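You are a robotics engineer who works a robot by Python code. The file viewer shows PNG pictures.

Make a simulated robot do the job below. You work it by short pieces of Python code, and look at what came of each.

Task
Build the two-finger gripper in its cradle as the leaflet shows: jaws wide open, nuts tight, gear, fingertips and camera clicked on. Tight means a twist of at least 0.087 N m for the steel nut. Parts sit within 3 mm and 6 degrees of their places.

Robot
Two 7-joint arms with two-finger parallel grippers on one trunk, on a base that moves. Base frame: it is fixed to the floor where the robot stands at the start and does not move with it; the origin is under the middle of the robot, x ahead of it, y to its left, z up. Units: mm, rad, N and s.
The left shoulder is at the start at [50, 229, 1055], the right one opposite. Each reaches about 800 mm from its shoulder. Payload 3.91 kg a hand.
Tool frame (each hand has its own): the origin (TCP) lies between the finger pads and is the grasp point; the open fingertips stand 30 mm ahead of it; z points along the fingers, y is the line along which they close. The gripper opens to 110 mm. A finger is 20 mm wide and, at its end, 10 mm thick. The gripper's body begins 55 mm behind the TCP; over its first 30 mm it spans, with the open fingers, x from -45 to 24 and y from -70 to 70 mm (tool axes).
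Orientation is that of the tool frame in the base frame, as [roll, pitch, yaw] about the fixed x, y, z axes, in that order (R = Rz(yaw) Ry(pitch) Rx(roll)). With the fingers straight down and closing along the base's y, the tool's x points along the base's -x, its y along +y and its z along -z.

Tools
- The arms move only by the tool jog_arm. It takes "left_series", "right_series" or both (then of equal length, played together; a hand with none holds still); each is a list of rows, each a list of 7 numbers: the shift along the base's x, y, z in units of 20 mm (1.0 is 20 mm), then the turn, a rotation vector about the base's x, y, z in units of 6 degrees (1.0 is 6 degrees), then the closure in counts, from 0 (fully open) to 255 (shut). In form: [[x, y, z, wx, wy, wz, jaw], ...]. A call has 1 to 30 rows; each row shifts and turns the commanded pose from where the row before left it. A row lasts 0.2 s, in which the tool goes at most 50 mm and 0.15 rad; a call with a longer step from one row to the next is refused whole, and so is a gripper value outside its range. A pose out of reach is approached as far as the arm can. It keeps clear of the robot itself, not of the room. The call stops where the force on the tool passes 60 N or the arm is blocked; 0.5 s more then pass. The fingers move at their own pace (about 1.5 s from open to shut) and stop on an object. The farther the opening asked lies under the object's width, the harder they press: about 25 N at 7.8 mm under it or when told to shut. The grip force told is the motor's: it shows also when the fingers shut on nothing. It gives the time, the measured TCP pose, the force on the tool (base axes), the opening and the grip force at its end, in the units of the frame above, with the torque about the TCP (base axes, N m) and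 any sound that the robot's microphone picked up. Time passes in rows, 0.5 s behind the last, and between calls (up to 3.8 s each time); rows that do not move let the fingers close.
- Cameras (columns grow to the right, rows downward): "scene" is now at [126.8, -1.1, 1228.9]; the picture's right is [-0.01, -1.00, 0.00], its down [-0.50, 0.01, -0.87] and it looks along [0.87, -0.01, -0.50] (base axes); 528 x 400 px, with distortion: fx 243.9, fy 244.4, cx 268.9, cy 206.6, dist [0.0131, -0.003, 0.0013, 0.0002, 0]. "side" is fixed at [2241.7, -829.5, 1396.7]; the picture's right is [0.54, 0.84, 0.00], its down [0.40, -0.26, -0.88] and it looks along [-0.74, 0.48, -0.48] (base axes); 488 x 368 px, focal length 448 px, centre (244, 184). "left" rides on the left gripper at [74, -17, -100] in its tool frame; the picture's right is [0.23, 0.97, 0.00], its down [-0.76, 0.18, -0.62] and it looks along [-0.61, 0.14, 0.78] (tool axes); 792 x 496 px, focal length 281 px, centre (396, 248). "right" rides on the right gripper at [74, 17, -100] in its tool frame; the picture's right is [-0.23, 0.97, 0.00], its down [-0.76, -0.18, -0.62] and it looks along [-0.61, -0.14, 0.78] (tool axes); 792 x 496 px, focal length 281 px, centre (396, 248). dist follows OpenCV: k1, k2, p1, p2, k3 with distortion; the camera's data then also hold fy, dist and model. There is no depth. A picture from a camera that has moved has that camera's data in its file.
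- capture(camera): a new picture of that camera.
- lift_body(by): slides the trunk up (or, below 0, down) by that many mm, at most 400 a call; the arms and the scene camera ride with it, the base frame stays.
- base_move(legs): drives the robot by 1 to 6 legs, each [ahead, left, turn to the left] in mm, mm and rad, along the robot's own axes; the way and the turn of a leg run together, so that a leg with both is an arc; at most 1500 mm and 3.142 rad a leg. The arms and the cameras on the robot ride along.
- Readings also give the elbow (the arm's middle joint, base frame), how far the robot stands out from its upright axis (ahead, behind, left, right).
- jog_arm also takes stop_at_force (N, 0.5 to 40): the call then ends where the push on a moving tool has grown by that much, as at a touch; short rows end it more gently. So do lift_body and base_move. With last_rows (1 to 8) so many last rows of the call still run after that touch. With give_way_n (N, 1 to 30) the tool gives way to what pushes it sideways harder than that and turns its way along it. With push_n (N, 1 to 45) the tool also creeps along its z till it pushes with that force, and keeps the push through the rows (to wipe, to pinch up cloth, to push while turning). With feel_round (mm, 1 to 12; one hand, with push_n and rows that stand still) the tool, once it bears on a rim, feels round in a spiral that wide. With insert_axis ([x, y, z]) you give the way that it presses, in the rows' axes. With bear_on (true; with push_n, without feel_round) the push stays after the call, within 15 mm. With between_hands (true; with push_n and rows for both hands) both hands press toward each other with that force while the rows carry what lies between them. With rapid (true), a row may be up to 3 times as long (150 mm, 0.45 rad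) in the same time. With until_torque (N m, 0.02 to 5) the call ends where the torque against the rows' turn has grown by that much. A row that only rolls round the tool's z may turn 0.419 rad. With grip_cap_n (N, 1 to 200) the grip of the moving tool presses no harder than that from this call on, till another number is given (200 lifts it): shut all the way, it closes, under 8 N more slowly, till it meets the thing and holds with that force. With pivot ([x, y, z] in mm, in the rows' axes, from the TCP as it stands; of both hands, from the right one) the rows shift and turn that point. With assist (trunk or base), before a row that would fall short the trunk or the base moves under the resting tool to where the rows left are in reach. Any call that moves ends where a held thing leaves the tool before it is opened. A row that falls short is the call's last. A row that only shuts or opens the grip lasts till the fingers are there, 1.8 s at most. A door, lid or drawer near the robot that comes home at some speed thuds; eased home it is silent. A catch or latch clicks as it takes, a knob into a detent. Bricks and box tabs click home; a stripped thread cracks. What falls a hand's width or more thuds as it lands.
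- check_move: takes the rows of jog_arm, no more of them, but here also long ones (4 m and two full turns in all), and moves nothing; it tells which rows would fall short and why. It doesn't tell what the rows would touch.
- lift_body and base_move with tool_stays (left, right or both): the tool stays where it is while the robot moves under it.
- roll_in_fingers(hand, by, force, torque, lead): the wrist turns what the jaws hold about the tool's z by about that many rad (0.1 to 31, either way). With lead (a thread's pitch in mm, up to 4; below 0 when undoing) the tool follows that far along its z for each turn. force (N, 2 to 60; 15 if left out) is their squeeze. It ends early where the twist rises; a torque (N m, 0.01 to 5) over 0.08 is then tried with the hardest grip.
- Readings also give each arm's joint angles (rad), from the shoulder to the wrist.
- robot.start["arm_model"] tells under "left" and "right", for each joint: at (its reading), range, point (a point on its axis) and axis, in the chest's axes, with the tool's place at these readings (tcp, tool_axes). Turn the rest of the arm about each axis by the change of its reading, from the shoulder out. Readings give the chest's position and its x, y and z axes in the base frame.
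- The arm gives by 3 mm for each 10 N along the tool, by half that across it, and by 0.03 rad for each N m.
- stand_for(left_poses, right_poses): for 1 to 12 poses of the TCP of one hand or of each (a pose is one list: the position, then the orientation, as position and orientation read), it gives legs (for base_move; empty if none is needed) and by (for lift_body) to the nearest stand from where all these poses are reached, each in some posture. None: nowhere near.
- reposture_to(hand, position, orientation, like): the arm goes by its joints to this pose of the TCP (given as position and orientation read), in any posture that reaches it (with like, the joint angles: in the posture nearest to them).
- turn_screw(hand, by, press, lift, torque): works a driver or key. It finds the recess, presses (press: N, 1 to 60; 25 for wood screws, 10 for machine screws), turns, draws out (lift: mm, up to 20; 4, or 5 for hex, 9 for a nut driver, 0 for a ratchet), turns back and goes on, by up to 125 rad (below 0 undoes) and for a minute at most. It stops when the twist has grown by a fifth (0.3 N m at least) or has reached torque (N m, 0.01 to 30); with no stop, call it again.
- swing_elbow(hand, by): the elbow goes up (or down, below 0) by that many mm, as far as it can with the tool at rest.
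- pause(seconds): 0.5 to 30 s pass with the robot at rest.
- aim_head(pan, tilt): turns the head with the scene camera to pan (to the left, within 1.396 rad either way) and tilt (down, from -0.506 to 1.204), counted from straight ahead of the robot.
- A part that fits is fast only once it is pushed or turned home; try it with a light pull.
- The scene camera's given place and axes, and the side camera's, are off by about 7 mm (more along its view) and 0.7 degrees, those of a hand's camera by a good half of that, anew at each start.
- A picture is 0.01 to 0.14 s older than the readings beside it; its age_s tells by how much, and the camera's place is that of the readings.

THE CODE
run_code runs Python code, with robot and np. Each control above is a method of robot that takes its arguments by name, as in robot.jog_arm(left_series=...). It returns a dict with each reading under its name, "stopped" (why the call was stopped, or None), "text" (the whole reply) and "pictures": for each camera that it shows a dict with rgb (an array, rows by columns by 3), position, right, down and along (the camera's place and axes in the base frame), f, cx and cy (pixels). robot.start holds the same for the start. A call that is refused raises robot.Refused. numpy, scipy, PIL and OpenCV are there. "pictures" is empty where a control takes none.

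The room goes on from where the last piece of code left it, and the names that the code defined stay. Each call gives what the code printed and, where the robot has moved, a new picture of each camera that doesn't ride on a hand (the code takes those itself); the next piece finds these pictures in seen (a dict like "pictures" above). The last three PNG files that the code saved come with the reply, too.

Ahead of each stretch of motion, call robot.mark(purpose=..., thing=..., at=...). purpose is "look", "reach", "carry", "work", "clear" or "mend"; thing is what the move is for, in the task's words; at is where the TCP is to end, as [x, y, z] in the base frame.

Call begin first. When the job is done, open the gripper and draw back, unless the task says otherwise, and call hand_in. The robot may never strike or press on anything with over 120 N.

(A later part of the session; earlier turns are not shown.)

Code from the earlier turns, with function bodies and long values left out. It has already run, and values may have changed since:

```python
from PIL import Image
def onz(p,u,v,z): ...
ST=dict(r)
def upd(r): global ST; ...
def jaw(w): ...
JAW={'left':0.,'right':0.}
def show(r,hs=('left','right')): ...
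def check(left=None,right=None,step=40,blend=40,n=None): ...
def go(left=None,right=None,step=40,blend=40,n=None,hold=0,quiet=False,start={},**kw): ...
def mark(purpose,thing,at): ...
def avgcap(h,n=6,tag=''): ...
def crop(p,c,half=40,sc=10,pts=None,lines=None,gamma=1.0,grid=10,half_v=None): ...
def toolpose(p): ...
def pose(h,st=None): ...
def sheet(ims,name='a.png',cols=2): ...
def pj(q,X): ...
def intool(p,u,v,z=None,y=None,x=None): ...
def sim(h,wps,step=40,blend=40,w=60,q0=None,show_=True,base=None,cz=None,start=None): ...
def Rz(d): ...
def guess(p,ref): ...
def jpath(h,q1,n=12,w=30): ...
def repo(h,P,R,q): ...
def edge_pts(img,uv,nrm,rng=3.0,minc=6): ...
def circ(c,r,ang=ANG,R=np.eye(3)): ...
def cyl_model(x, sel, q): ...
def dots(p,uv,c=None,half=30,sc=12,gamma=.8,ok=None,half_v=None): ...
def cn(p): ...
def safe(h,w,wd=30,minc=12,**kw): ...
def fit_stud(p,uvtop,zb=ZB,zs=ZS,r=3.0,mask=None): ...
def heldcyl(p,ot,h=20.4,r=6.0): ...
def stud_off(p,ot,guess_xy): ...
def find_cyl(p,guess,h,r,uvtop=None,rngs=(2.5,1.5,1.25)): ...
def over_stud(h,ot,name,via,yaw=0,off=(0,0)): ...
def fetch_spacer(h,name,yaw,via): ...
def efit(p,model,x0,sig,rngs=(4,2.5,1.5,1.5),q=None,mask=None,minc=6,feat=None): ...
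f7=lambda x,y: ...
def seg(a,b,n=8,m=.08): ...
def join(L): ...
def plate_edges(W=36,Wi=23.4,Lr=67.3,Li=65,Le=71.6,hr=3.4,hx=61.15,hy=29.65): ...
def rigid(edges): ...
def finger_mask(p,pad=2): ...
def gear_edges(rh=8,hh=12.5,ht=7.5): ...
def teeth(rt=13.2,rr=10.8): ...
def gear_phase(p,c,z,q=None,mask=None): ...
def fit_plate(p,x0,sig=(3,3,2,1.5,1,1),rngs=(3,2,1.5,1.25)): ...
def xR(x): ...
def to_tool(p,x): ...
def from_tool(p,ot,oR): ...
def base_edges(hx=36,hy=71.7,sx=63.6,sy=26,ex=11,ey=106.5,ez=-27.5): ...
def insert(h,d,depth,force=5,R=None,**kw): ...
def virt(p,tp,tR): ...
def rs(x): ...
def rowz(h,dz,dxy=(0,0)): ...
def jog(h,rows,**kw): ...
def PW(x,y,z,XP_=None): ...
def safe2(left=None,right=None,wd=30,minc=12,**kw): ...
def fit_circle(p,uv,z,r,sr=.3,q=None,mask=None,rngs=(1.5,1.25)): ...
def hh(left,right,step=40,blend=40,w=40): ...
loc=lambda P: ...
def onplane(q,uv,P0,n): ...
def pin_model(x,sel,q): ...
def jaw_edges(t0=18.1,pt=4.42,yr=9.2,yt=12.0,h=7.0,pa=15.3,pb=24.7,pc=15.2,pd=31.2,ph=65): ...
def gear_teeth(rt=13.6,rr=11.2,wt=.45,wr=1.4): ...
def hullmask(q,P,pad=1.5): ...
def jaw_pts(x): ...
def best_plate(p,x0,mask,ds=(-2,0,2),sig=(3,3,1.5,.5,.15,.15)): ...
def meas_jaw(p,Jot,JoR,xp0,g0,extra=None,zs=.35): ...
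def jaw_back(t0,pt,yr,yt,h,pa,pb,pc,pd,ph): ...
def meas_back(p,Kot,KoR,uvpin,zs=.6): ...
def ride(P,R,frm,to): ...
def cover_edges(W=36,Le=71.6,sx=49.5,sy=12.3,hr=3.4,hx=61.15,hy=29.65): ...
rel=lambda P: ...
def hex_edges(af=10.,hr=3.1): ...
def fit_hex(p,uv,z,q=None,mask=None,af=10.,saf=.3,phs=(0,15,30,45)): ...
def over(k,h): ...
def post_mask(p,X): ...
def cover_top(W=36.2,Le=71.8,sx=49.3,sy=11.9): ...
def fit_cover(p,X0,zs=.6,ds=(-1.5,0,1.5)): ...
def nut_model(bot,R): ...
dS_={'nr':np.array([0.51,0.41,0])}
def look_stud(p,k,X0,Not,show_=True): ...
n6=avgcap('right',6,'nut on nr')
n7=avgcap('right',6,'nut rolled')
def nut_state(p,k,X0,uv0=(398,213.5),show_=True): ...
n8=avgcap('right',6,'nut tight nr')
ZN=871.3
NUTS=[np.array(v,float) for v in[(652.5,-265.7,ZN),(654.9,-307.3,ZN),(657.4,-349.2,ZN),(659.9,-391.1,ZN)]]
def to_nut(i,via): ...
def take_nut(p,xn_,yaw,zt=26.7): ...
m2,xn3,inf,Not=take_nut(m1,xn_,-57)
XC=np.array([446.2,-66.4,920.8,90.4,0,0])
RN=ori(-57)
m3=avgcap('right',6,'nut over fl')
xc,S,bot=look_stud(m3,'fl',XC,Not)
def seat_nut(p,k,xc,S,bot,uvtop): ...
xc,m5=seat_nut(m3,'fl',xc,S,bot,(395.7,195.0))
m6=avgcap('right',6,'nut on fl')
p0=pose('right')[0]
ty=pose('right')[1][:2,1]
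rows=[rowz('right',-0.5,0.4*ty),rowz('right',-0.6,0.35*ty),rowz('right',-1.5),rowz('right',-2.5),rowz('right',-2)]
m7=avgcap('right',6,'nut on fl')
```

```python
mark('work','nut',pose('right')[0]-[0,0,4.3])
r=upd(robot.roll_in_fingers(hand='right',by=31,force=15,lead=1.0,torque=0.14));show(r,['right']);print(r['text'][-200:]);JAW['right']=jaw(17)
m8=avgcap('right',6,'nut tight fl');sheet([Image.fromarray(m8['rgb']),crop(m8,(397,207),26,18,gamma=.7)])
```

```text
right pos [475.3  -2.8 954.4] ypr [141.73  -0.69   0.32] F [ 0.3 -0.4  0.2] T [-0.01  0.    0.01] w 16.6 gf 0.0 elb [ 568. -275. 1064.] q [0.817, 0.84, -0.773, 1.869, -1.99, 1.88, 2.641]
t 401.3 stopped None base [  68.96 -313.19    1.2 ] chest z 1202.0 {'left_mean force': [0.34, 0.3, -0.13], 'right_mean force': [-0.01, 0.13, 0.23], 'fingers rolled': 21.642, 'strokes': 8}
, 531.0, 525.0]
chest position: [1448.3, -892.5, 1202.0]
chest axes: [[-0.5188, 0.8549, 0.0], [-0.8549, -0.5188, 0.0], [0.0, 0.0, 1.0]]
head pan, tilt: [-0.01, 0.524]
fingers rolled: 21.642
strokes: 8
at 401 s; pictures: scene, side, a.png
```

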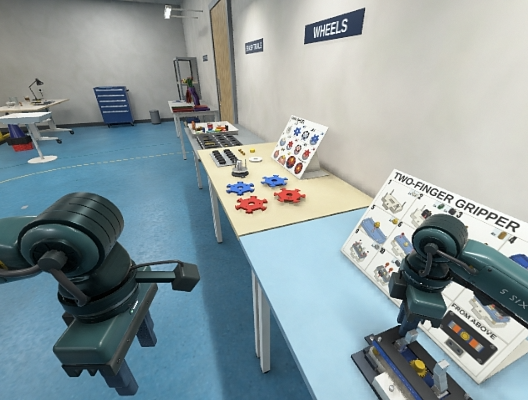

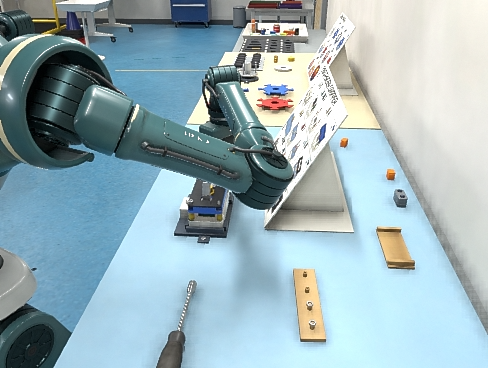

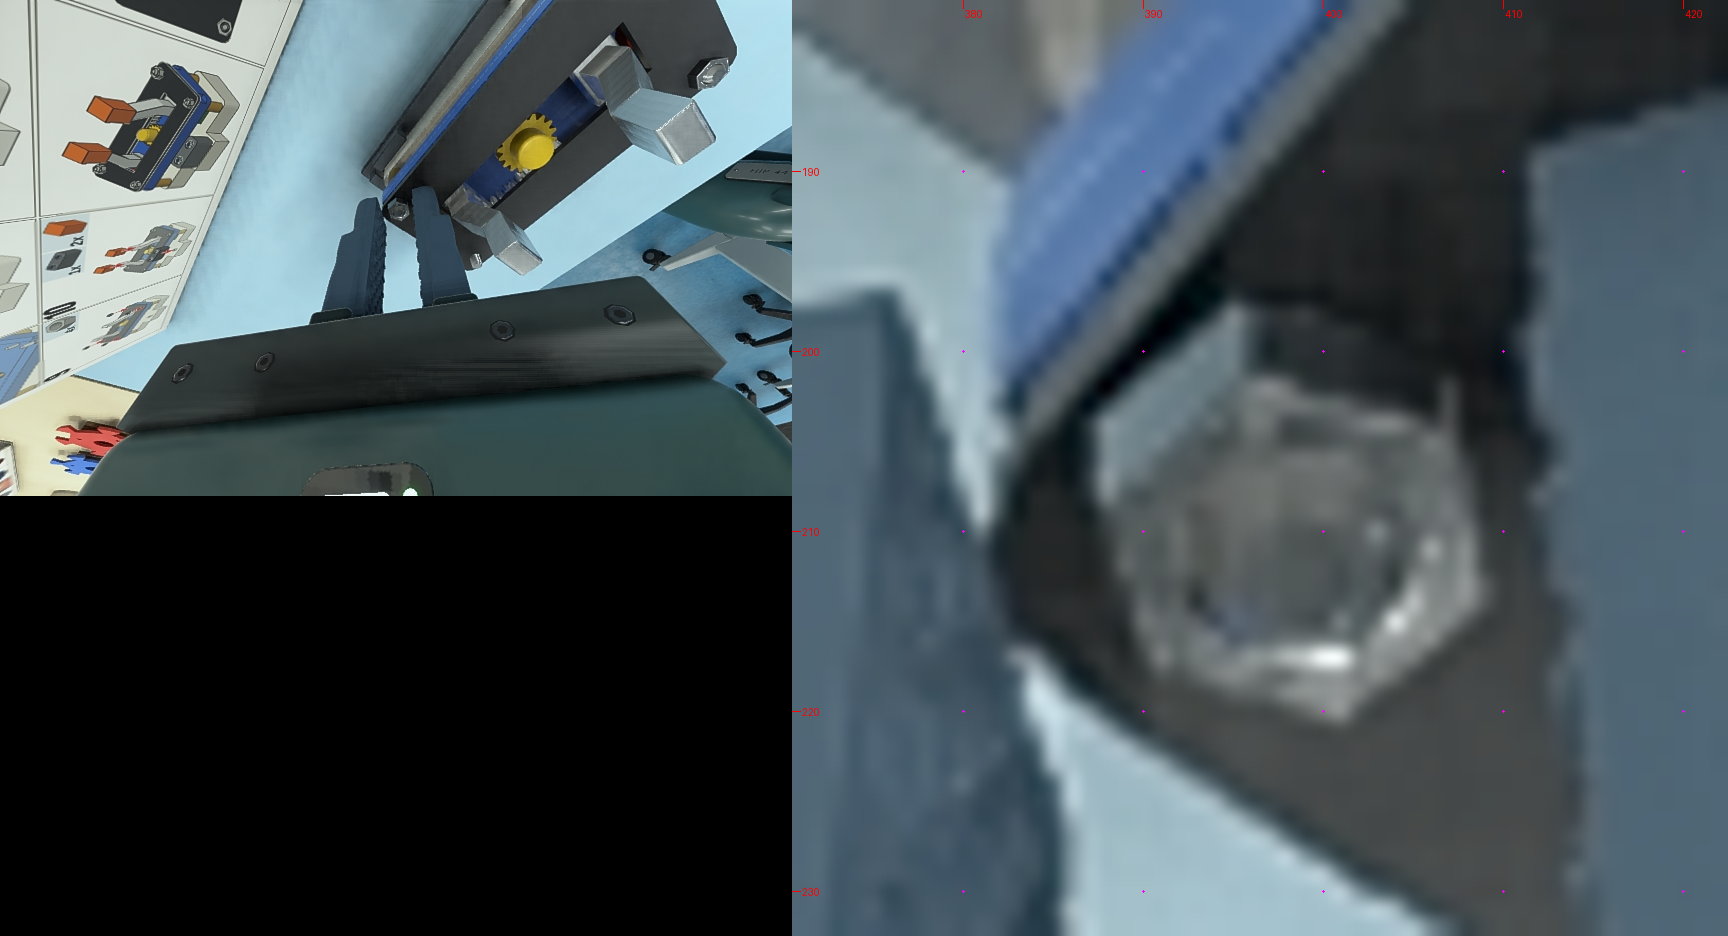

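```python
r=upd(robot.roll_in_fingers(hand='right',by=12,force=15,lead=1.0,torque=0.14));show(r,['right']);print(r['text'][-200:])
m9=avgcap('right',6,'nut tight fl');sheet([Image.fromarray(m9['rgb']),crop(m9,(397,207),26,18,gamma=.7)])
```

```text
right pos [474.8  -4.3 953.3] ypr [-166.54    0.11    0.78] F [-0.5 -0.4  0.5] T [-0.02  0.01  0.03] w 17.0 gf 0.0 elb [ 579. -276. 1081.] q [0.892, 0.881, -0.885, 1.866, -1.93, 1.815, 1.765]
t 450.8 stopped the twist at the wrist rose to the torque asked for base [  68.96 -313.19    1.2 ] chest z 1202.0 {'left_mean force': [0.0, -0.15, -0.05], 'right_mean force': [0.26, 0.13, -0.07], 'fingers rolled': 11.659, 'strokes': 6}
t axes: [[-0.5188, 0.8549, 0.0], [-0.8549, -0.5188, 0.0], [0.0, 0.0, 1.0]]
head pan, tilt: [-0.01, 0.524]
fingers rolled: 11.659
strokes: 6
stopped: the twist at the wrist rose to the torque asked for
at 451 s; pictures: scene, side, a.png
```

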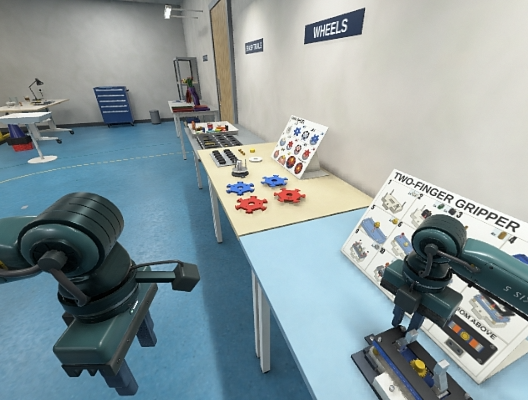

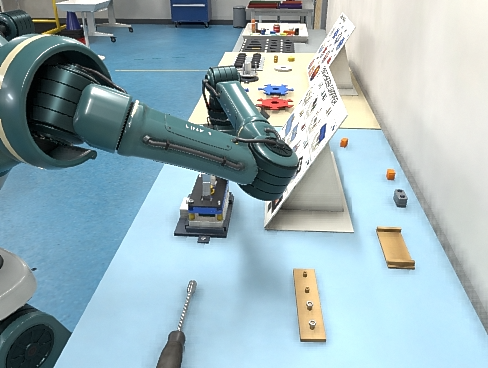

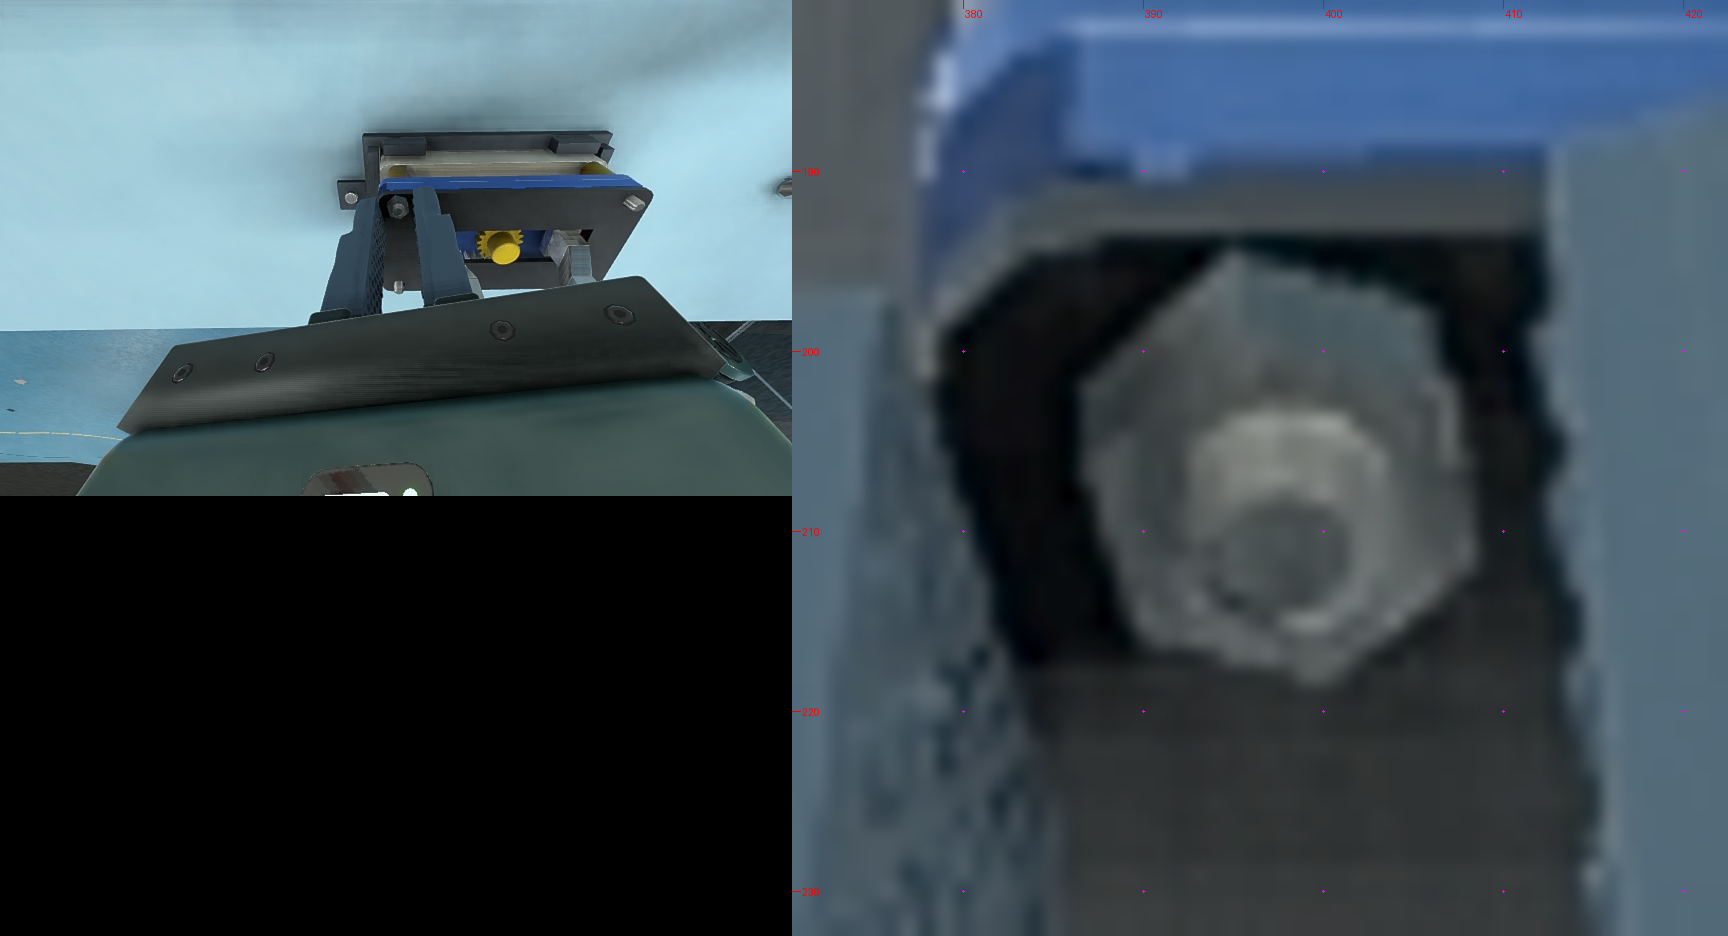

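```python
def cover_sil(cam,X0,W=36.15,Le=71.7,sx=49.3,sy=11.9,t=3.3):
    c=xR(X0).T@(cam-X0[:3]);L=[]
    for s_ in(-1,1):
        z=-t if s_*c[1]>W else 0;L.append(seg((-Le+6,s_*W,z),(Le-6,s_*W,z),30,.02))
        z=-t if s_*c[0]>Le else 0;L.append(seg((s_*Le,-W+6,z),(s_*Le,W-6,z),14,.02))
        if s_*c[1]>sy-2: L.append(seg((-sx,s_*sy,0),(sx,s_*sy,0),20,.03))
        if s_*c[0]>sx-2: L.append(seg((s_*sx,-sy,0),(s_*sx,sy,0),6))
    return join(L)
def fit_cover(p,X0,zs=.6,ds=(-1.5,0,1.5)):
    fm=finger_mask(p,2.5);pm=post_mask(p,X0);out=[];E=cover_sil(cn(p)['position'],X0)
    for dx in ds:
        for dy in ds:
            x,i=efit(p,rigid(lambda:E),X0+[dx,dy,0,0,0,0],[2,2,zs,.4,.1,.1],q=cn(p),rngs=(2,1.5,1.25),mask=lambda U:fm(U)&pm(U),minc=4);out.append((i['n']-60*i['mad'],x,i))
    out.sort(key=lambda o:-o[0]);return out[0][1],out[0][2]
for p in(n6,n7,n8,m3,m5,m7,m8,m9):
    x,i=fit_cover(p,XC,zs=1.0);print(p['tag'],x.round(2),i['n'],i['mad'],'tips over cover',round(toolpose(p)[0][2]-30-x[2],2))
w=to_nut(2,[32,((515,-60,1000),.25),((545,-190,990),.6),((590,-280,960),.85)])
sim('right',w,step=40,blend=20,w=20);check(right=w,step=40,blend=20)
```

```text
nut on nr [446.72 -67.22 920.25  90.51  -0.02  -0.01] 52 0.12 tips over cover 3.86
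nut rolled [445.61 -67.87 920.96  90.47  -0.    -0.02] 57 0.15 tips over cover 2.23
nut tight nr [445.73 -66.26 921.6   90.46   0.01  -0.04] 84 0.14 tips over cover 0.04
nut over fl [446.7  -65.97 921.34  90.42   0.02   0.  ] 52 0.14 tips over cover 19.79
nut on fl [445.14 -67.23 920.35  90.29   0.01   0.  ] 49 0.14 tips over cover 8.29
nut on fl [444.8  -65.13 921.09  90.74  -0.     0.01] 49 0.1 tips over cover 5.67
nut tight fl [446.27 -65.91 921.05  90.46  -0.    -0.04] 68 0.19 tips over cover 2.71
nut tight fl [447.1  -66.16 921.57  90.83   0.     0.01] 53 0.19 tips over cover 1.43
0 [473.  -5. 962.] [ 0.9   0.89 -0.87  1.89 -1.91  1.83  1.77] 0.0 [97.0, 122.0, 305.0] [ 578. -275. 1085.]
1 [474.  -6. 979.] [ 0.93  0.9  -0.86  1.89 -1.88  1.87  1.77] 0.0 [105.0, 124.0, 303.0] [ 580. -273. 1090.]
2 [480. -14. 988.] [ 0.94  0.93 -0.84  1.92 -1.85  1.87  1.69] 0.0 [104.0, 128.0, 298.0] [ 585. -282. 1096.]
3 [491. -29. 992.] [ 0.92  1.   -0.83  1.95 -1.82  1.86  1.55] 0.0 [98.0, 132.0, 292.0] [ 591. -300. 1104.]
4 [502. -43. 995.] [ 0.91  1.07 -0.81  1.98 -1.79  1.83  1.4 ] 0.0 [93.0, 137.0, 287.0] [ 596. -319. 1113.]
5 [513. -58. 999.] [ 0.89  1.14 -0.8   2.01 -1.76  1.81  1.25] 0.0 [89.0, 141.0, 282.0] [ 601. -338. 1123.]
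6 [520. -81. 998.] [ 0.85  1.24 -0.78  2.06 -1.72  1.76  1.1 ] 0.0 [83.0, 148.0, 279.0] [ 604. -365. 1136.]
7 [ 525. -105.  997.] [ 0.8   1.35 -0.78  2.12 -1.68  1.68  0.96] 0.0 [76.0, 156.0, 279.0] [ 604. -393. 1155.]
8 [ 531. -129.  995.] [ 0.77  1.47 -0.79  2.17 -1.64  1.6   0.8 ] 0.0 [74.0, 154.0, 281.0] [ 602. -422. 1178.]
9 [ 537. -154.  993.] [ 0.74  1.59 -0.82  2.22 -1.61  1.5   0.64] 0.0 [77.0, 152.0, 288.0] [ 595. -448. 1205.]
10 [ 542. -178.  991.] [ 0.73  1.72 -0.87  2.26 -1.57  1.4   0.46] 0.0 [81.0, 154.0, 298.0] [ 585. -471. 1233.]
11 [ 551. -202.  986.] [ 0.73  1.83 -0.95  2.28 -1.55  1.3   0.26] 0.0 [85.0, 154.0, 303.0] [ 572. -491. 1257.]
12 [ 563. -226.  978.] [ 0.73  1.92 -1.03  2.28 -1.54  1.2   0.05] 0.0 [90.0, 154.0, 295.0] [ 558. -506. 1276.]
13 [ 575. -249.  970.] [ 0.73  2.   -1.12  2.27 -1.53  1.12 -0.16] 0.0 [94.0, 158.0, 278.0] [ 546. -518. 1291.]
14 [ 587. -273.  962.] [ 0.74  2.06 -1.2   2.25 -1.52  1.04 -0.38] 0.0 [103.0, 166.0, 262.0] [ 534. -528. 1302.]
15 [ 607. -299.  951.] [ 0.75  2.1  -1.3   2.18 -1.5   0.97 -0.62] 0.0 [111.0, 173.0, 240.0] [ 526. -535. 1309.]
16 [ 631. -325.  939.] [ 0.76  2.12 -1.39  2.1  -1.47  0.92 -0.88] 0.0 [123.0, 185.0, 215.0] [ 522. -539. 1309.]
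17 [ 648. -343.  928.] [ 0.77  2.11 -1.45  2.02 -1.44  0.88 -1.05] 0.0 [135.0, 196.0, 198.0] [ 522. -541. 1306.]
18 [ 655. -348.  912.] [ 0.77  2.08 -1.49  1.98 -1.44  0.85 -1.08] 0.0 [136.0, 197.0, 192.0] [ 529. -537. 1299.]
19 [ 657. -349.  903.] [ 0.76  2.06 -1.51  1.96 -1.45  0.82 -1.08] 0.0 [135.0, 197.0, 189.0] [ 533. -534. 1295.]
20 rows: every row is in reach
at 451 s; pictures: scene, side
```

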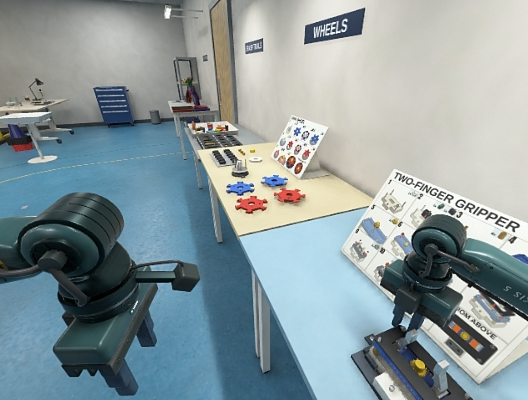

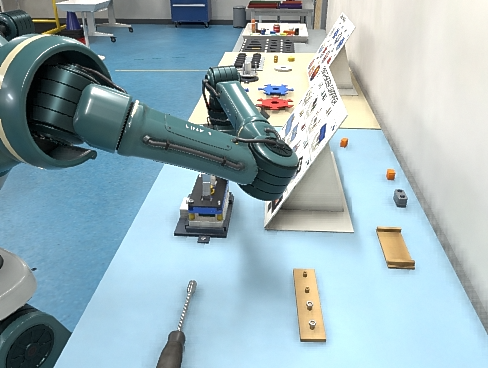

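```python
def fetch_nut(i,w,k,via):
    global Not
    mark('reach','nut',NUTS[i]+[0,0,26.7])
    go(right=w,step=40,blend=20)
    p1=avgcap('right',6,'nut%da'%(i+1));u=pj(cn(p1),NUTS[i])[0];best=None
    for du,dv in((0,0),(2,0),(-2,0),(0,2),(0,-2)):
        x,inf=fit_hex(p1,u+[du,dv],ZN,phs=(-27,),mask=finger_mask(p1,1))
        if best is None or inf['n']-40*inf['mad']>best[1]['n']-40*best[1]['mad']: best=(x,inf)
    x,inf=best;o_=to_tool(p1,x[:6])[0];print(x.round(2),inf['mad'],inf['n'],o_);ims=[dots(p1,inf['uv'],half=22,sc=14,ok=inf['ok'])]
    if inf['mad']>.35 or inf['n']<38 or abs(x[3]+27)>5: sheet(ims,'c.png');return None
    p2,x2,inf,Not=take_nut(p1,x,-57);ims.append(dots(p2,inf['uv'],half=22,sc=14,ok=inf['ok']));sheet(ims,'c.png')
    if not 8.5<ST['right_gripper_width']<10.3: return None
    pR,RR_=pose('right');T=over(k,14)
    w=[(pR+[0,0,30],RR_,0)]+[(P,RN,0) for P in via[:-1]]+[(T+via[-1],RN,0),(T,RN,0)]
    if not safe('right',w,wd=20,step=35,blend=18): return None
    mark('carry','nut',T-[0,0,18]);go(right=w,step=35,blend=18)
    return avgcap('right',6,'nut over '+k)
o3=fetch_nut(2,w,'fr',[(570,-250,980),np.array([10,-14,12])])
if o3 is not None: xc,S,bot=look_stud(o3,'fr',XC,Not)
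```

```text
right pos [ 657.3 -346.8  904.8] ypr [-56.81   0.11   0.09] F [ 0.3 -1.   0.1] T [-0.   -0.03  0.  ] w 20.2 gf 0.0 elb [ 537. -535. 1300.] q [0.77, 2.042, -1.52, 1.963, -1.475, 0.82, -1.052]
t 455.3 stopped None base [  68.96 -313.19    1.2 ] chest z 1207.9 {"right joints allow a turn about the tool's z of": [4.014, -1.92]}
[ 658.14 -350.2   871.3   -25.59   -0.     -0.      9.72    3.36] 0.13 45 [-1.87 -0.12 34.42]
right pos [ 658.6 -348.4  895.7] ypr [-57.33  -0.11   0.15] F [ 0.2 -0.1  0.1] T [-0.01  0.01 -0.03] w 17.4 gf 0.1 elb [ 544. -534. 1292.] q [0.763, 2.025, -1.539, 1.95, -1.484, 0.792, -1.042]
t 456.3 stopped None base [  68.96 -313.19    1.2 ] chest z 1207.9 {"right joints allow a turn about the tool's z of": [4.014, -1.92]}
right pos [ 658.7 -348.4  895.6] ypr [-57.33  -0.11   0.09] F [-0.1 -0.4  0.5] T [-0.02  0.01 -0.02] w 9.5 gf 15.7 elb [ 544. -534. 1292.] q [0.763, 2.025, -1.539, 1.948, -1.484, 0.794, -1.042]
t 458.1 stopped None base [  68.96 -313.19    1.2 ] chest z 1207.9 {'left_mean force': [0.13, 0.08, -0.09], 'right_mean force': [-0.36, -0.16, -0.03], "right joints allow a turn about the tool's z of": [4.014, -1.92]}
held [ 657.91 -346.81  871.3    12.33   -0.     -0.      9.93    3.19] 0.29 27 [ 1.99  0.73 24.47] [398.75 210.88]
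13 rows: every row is in reach
min clearance 89 at 7 q [ 0.85  1.39 -0.98  2.3  -1.74  1.56 -0.07]
right pos [ 477.  -131.8  970.7] ypr [-57.16   0.17  -0.21] F [-0.1 -0.6 -0.1] T [-0.01 -0.02  0.  ] w 9.5 gf 15.8 elb [ 605. -402. 1162.] q [0.78, 1.365, -0.902, 2.299, -1.751, 1.59, -0.061]
t 461.1 stopped None base [  68.96 -313.19    1.2 ] chest z 1208.7 {"right joints allow a turn about the tool's z of": [2.967, -2.793]}
cover [446.15 -67.14 919.75  90.81   0.     0.  ] 47 0.1 stud [ 476.67 -127.86  926.95] stud-nut [  1.35   2.4  -15.68]
at 461 s; pictures: scene, side, c.png, a.png
```

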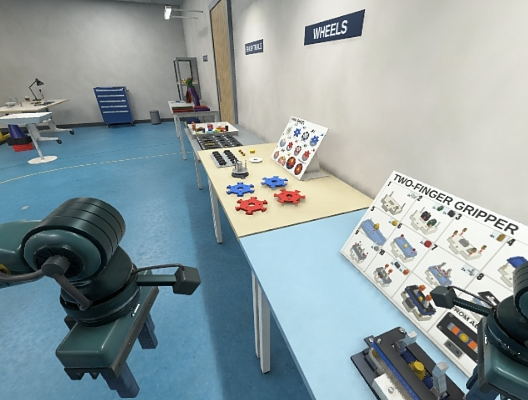

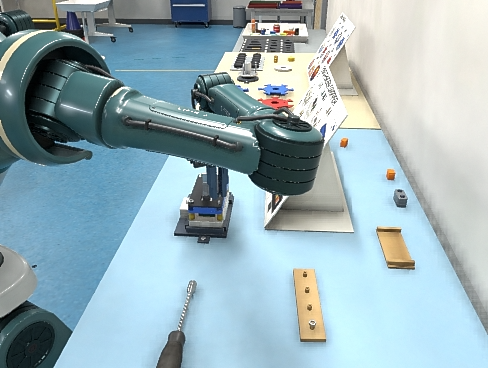

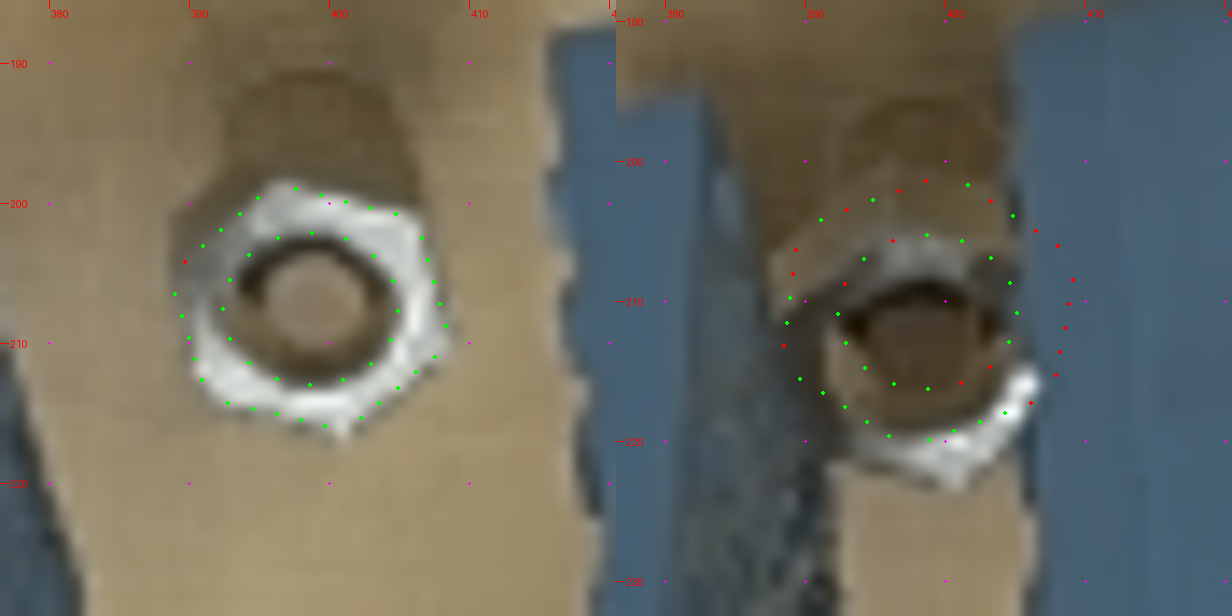

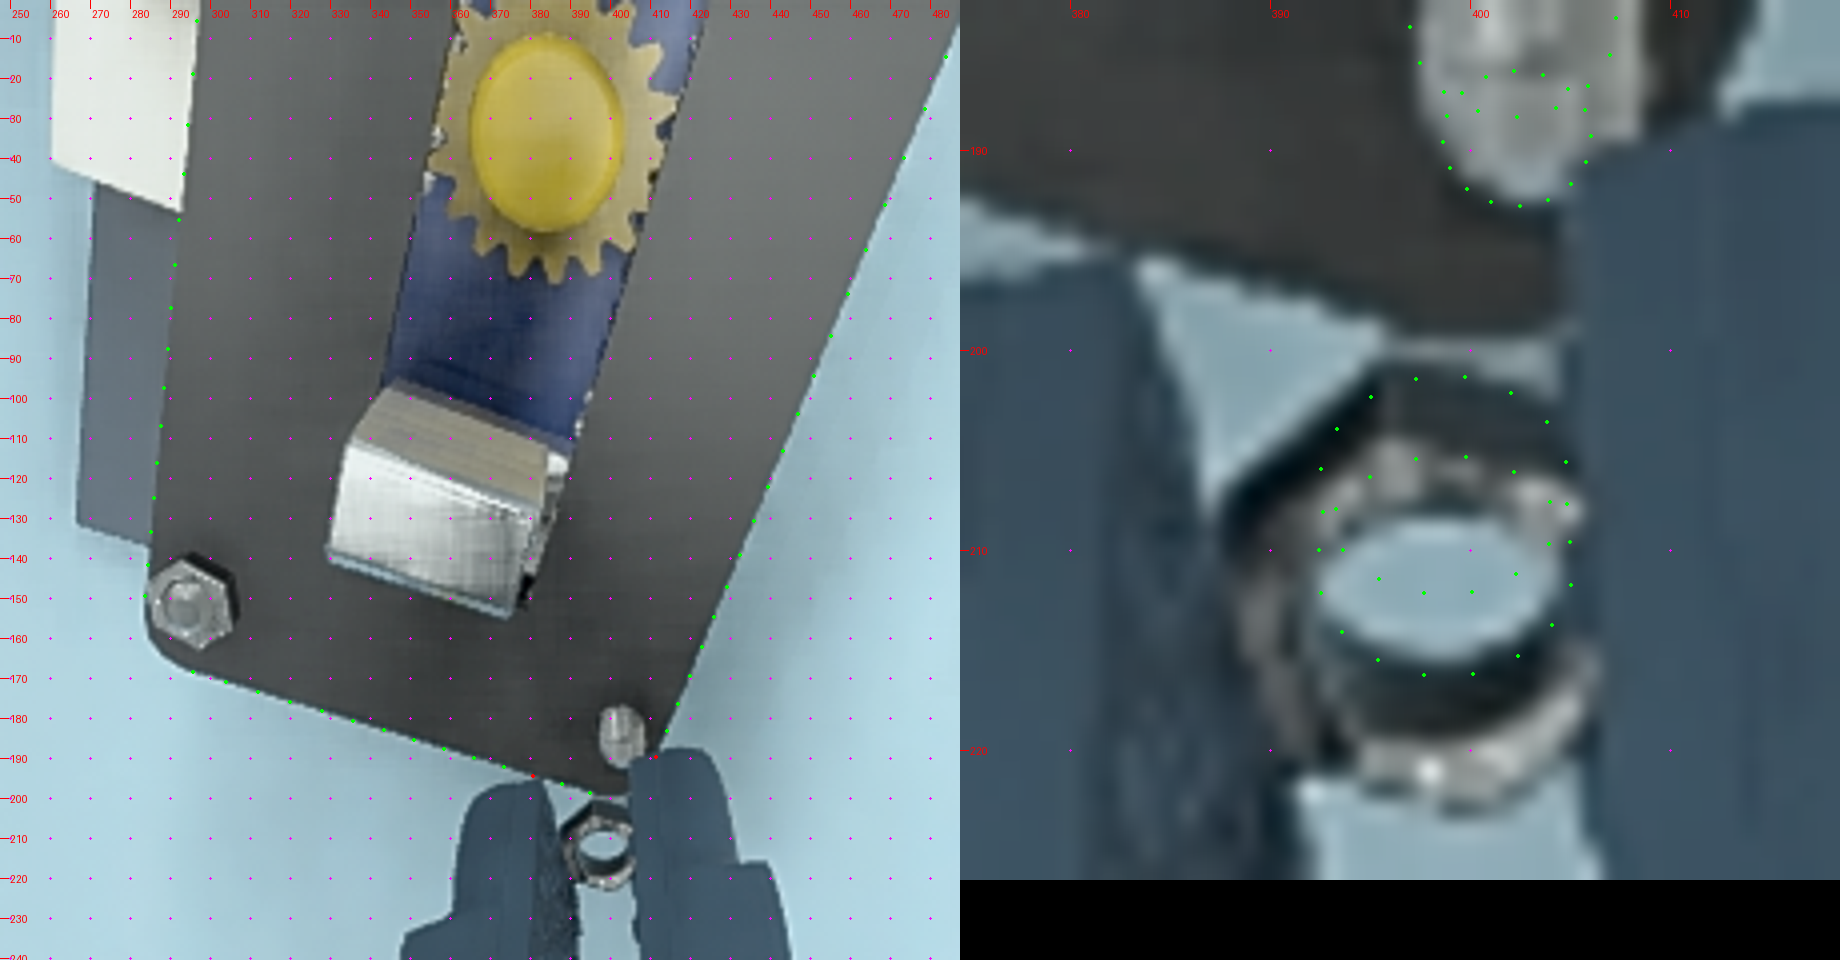

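```python
Not=intool(o3,398.3,213.9,z=25.0);print(Not)
tp,tR=toolpose(o3);bot=tp+tR@(Not+[0,0,4]);Sd=onz(cn(o3),402.9,189.3,S[2]);dS_['fr']=np.r_[(Sd-S)[:2],0];print(Sd-bot,dS_)
pR,_=pose('right');r=go(right=[(pR+Sd-bot+[0,0,2.2],RN,0)],n=3)
o4=avgcap('right',6,'nut over fr 2');xc,S,bot=look_stud(o4,'fr',xc,Not)
```

```text
[ 0.    0.04 25.  ]
[  1.1    4.64 -15.15] {'nr': array([0.51, 0.41, 0.  ]), 'fl': array([-0.51,  0.38,  0.  ]), 'fr': array([0.25, 0.19, 0.  ])}
right pos [ 477.2 -123.8  958. ] ypr [-56.99   0.11   0.26] F [-0.3  0.6 -0.8] T [ 0.    0.01 -0.02] w 9.5 gf 16.7 elb [ 606. -395. 1154.] q [0.759, 1.342, -0.922, 2.278, -1.798, 1.564, -0.065]
t 462.1 stopped None base [  68.96 -313.19    1.2 ] chest z 1208.7 {"right joints allow a turn about the tool's z of": [2.967, -2.793]}
cover [445.82 -67.17 920.69  90.75   0.01   0.  ] 43 0.1 stud [ 476.53 -127.73  927.89] stud-nut [ 0.37 -1.93 -2.08]
at 462 s; pictures: scene, side, a.png
```

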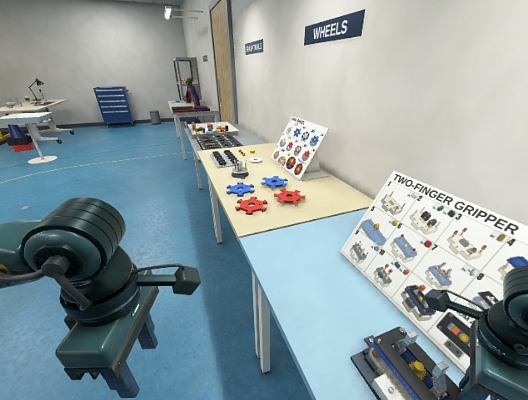

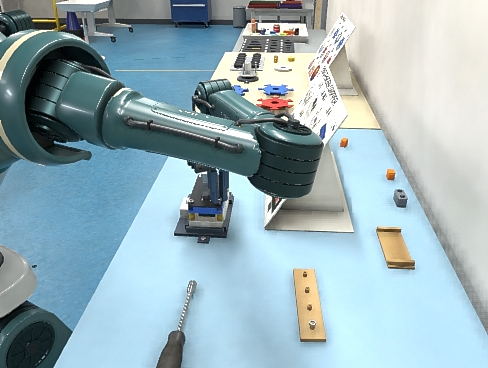

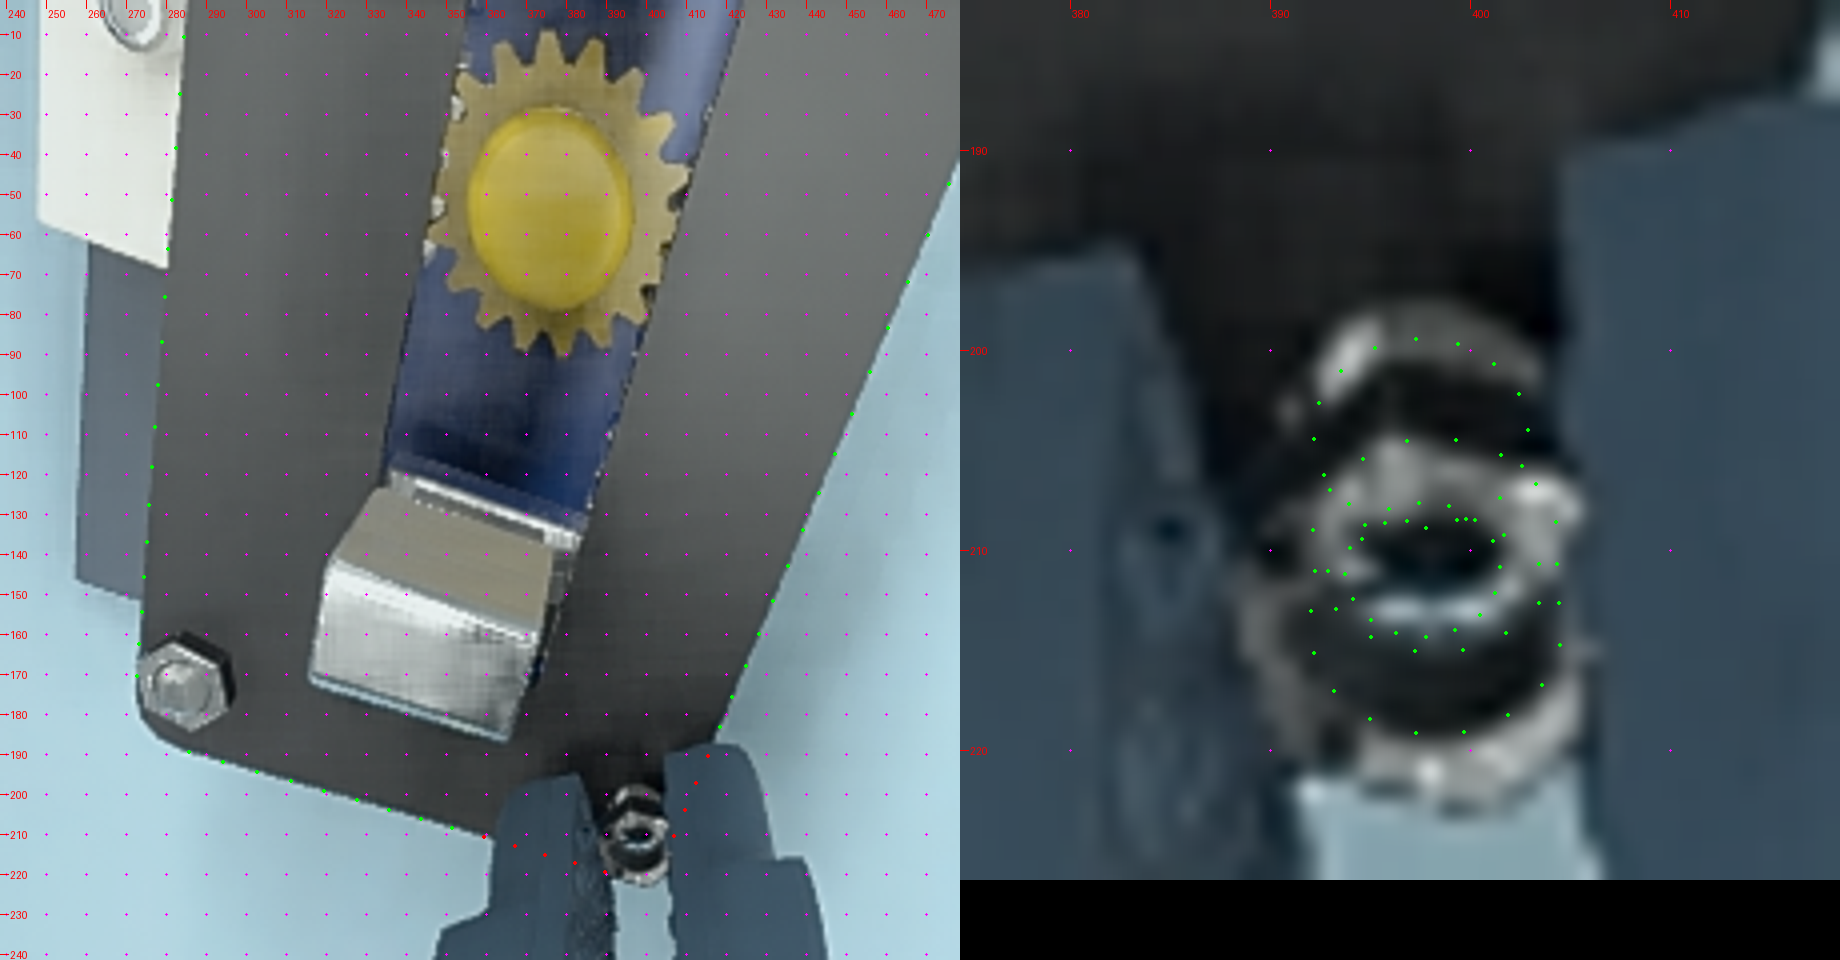

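```python
r=insert('right',(0.5,-1.15),7.5,force=4)
o5=avgcap('right',6,'nut on fr');xc,S,bot=look_stud(o5,'fr',xc,Not,False);print('tips over cover',toolpose(o5)[0][2]-30-xc[2])
sheet([crop(o5,(397,207),22,20,gamma=.7),crop(o4,(397,207),22,20,gamma=.7)])
```

```text
right pos [ 477.3 -125.2  954. ] ypr [-57.04  -0.57  -0.03] F [-2.8  0.7 -0.2] T [-0.01  0.11  0.03] w 9.5 gf 16.1 elb [ 608. -402. 1156.] q [0.744, 1.354, -0.925, 2.276, -1.799, 1.538, -0.075]
t 463.5 stopped stopped in row 4 (right hand): the force on the tool changed by as much as was asked; the commanded pose now lies on the row's line, as far along as the tool got base [  68.96 -313.19    1.2 ] chest z 1208.6 {"right joints allow a turn about the tool's z of": [2.967, -2.793], 'stopped in row 4 (right hand)': "the force on the tool changed by as much as was asked; the commanded pose now lies on the row's line, as far along as the tool got"}
went [ 0.62 -2.16 -5.12] [-56.94  -0.51   0.01]
cover [445.94 -67.96 919.78  90.66   0.01   0.  ] 41 0.11 stud [ 476.54 -128.58  926.98] stud-nut [-0.03 -0.75  2.13]
tips over cover 4.066750393786151
at 464 s; pictures: scene, side, a.png
```

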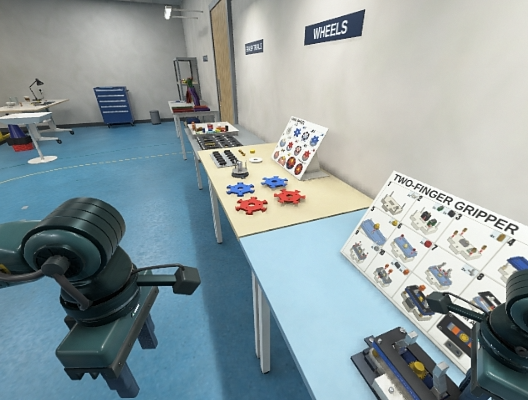

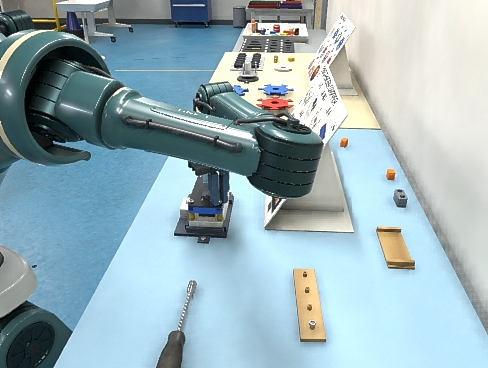

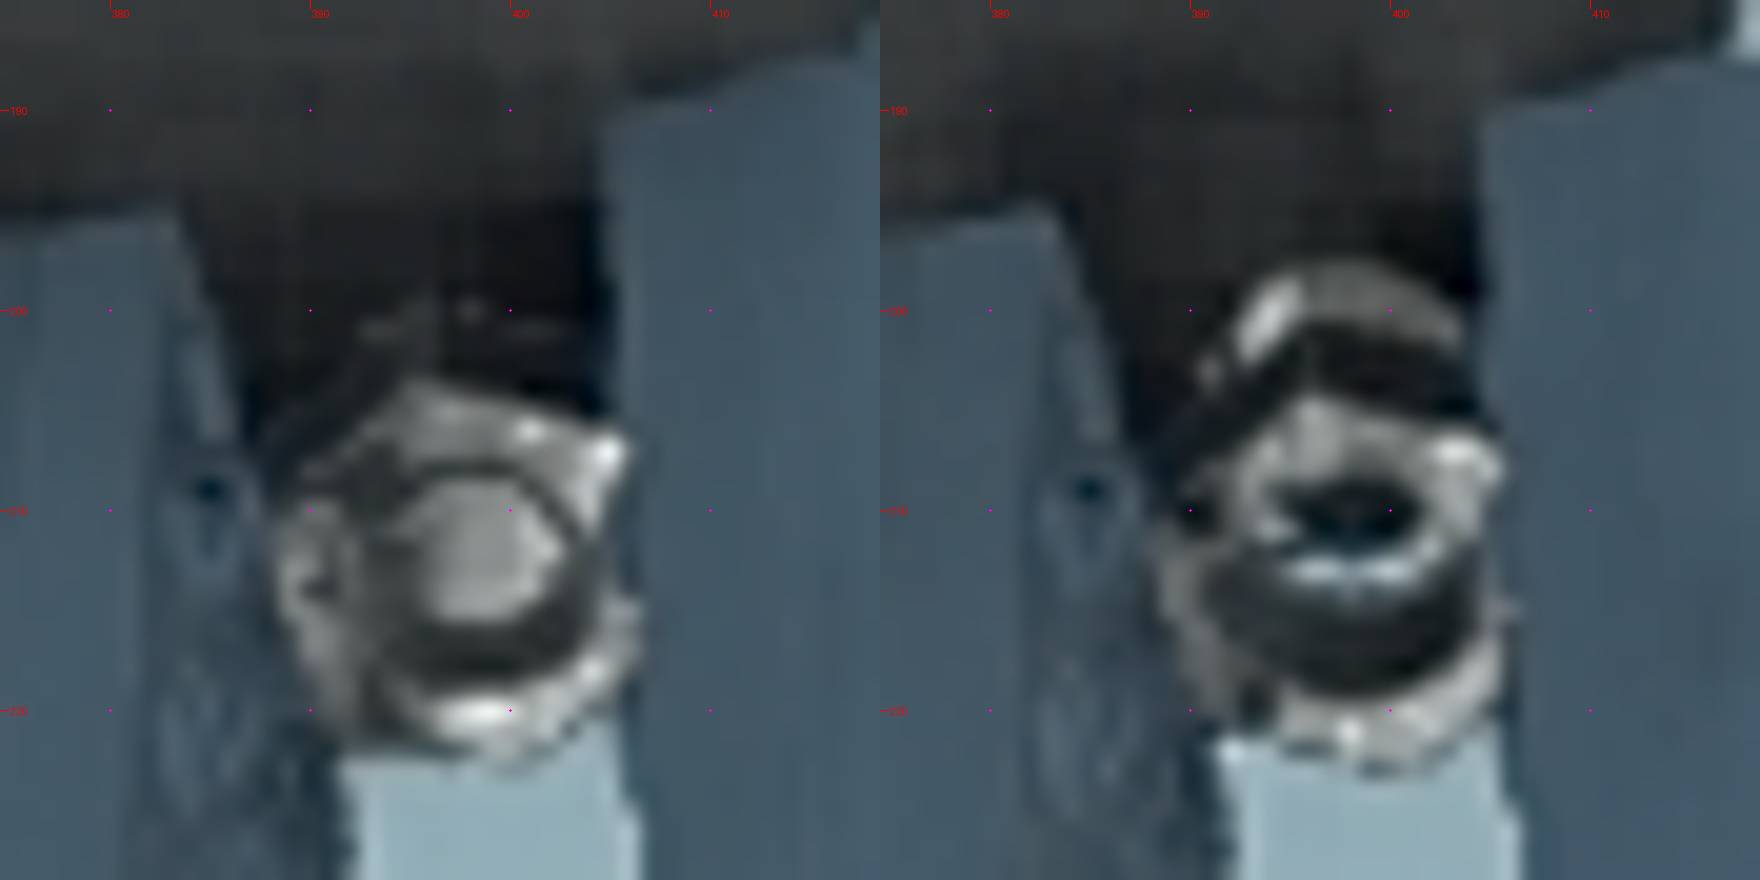

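```python
mark('work','nut',pose('right')[0]-[0,0,3])
r=upd(robot.roll_in_fingers(hand='right',by=17,force=15,lead=1.0,torque=0.14));show(r,['right']);JAW['right']=jaw(17)
o6=avgcap('right',6,'nut rolled fr');xc,inf=fit_cover(o6,XC,zs=1);print(xc.round(2),inf['n'],inf['mad'],'tips over cover',toolpose(o6)[0][2]-30-xc[2])
sheet([Image.fromarray(o6['rgb']),crop(o6,(397,207),26,18,gamma=.7)])
```

```text
right pos [ 478.3 -125.2  950.2] ypr [-131.59   -0.11   -0.55] F [ 0.6 -0.6  0.2] T [-0.01  0.01 -0.01] w 16.8 gf 0.0 elb [ 601. -403. 1126.] q [0.473, 1.285, -0.625, 2.272, -1.85, 1.625, 1.199]
t 515.6 stopped None base [  68.96 -313.19    1.2 ] chest z 1208.7 {'left_mean force': [-0.11, 0.1, 0.08], 'right_mean force': [-0.08, -0.09, 0.04], 'fingers rolled': 17.0, 'strokes': 7}
[446.47 -66.36 921.17  90.63  -0.02  -0.02] 76 0.16 tips over cover -0.20797158442258024
at 516 s; pictures: scene, side, a.png
```

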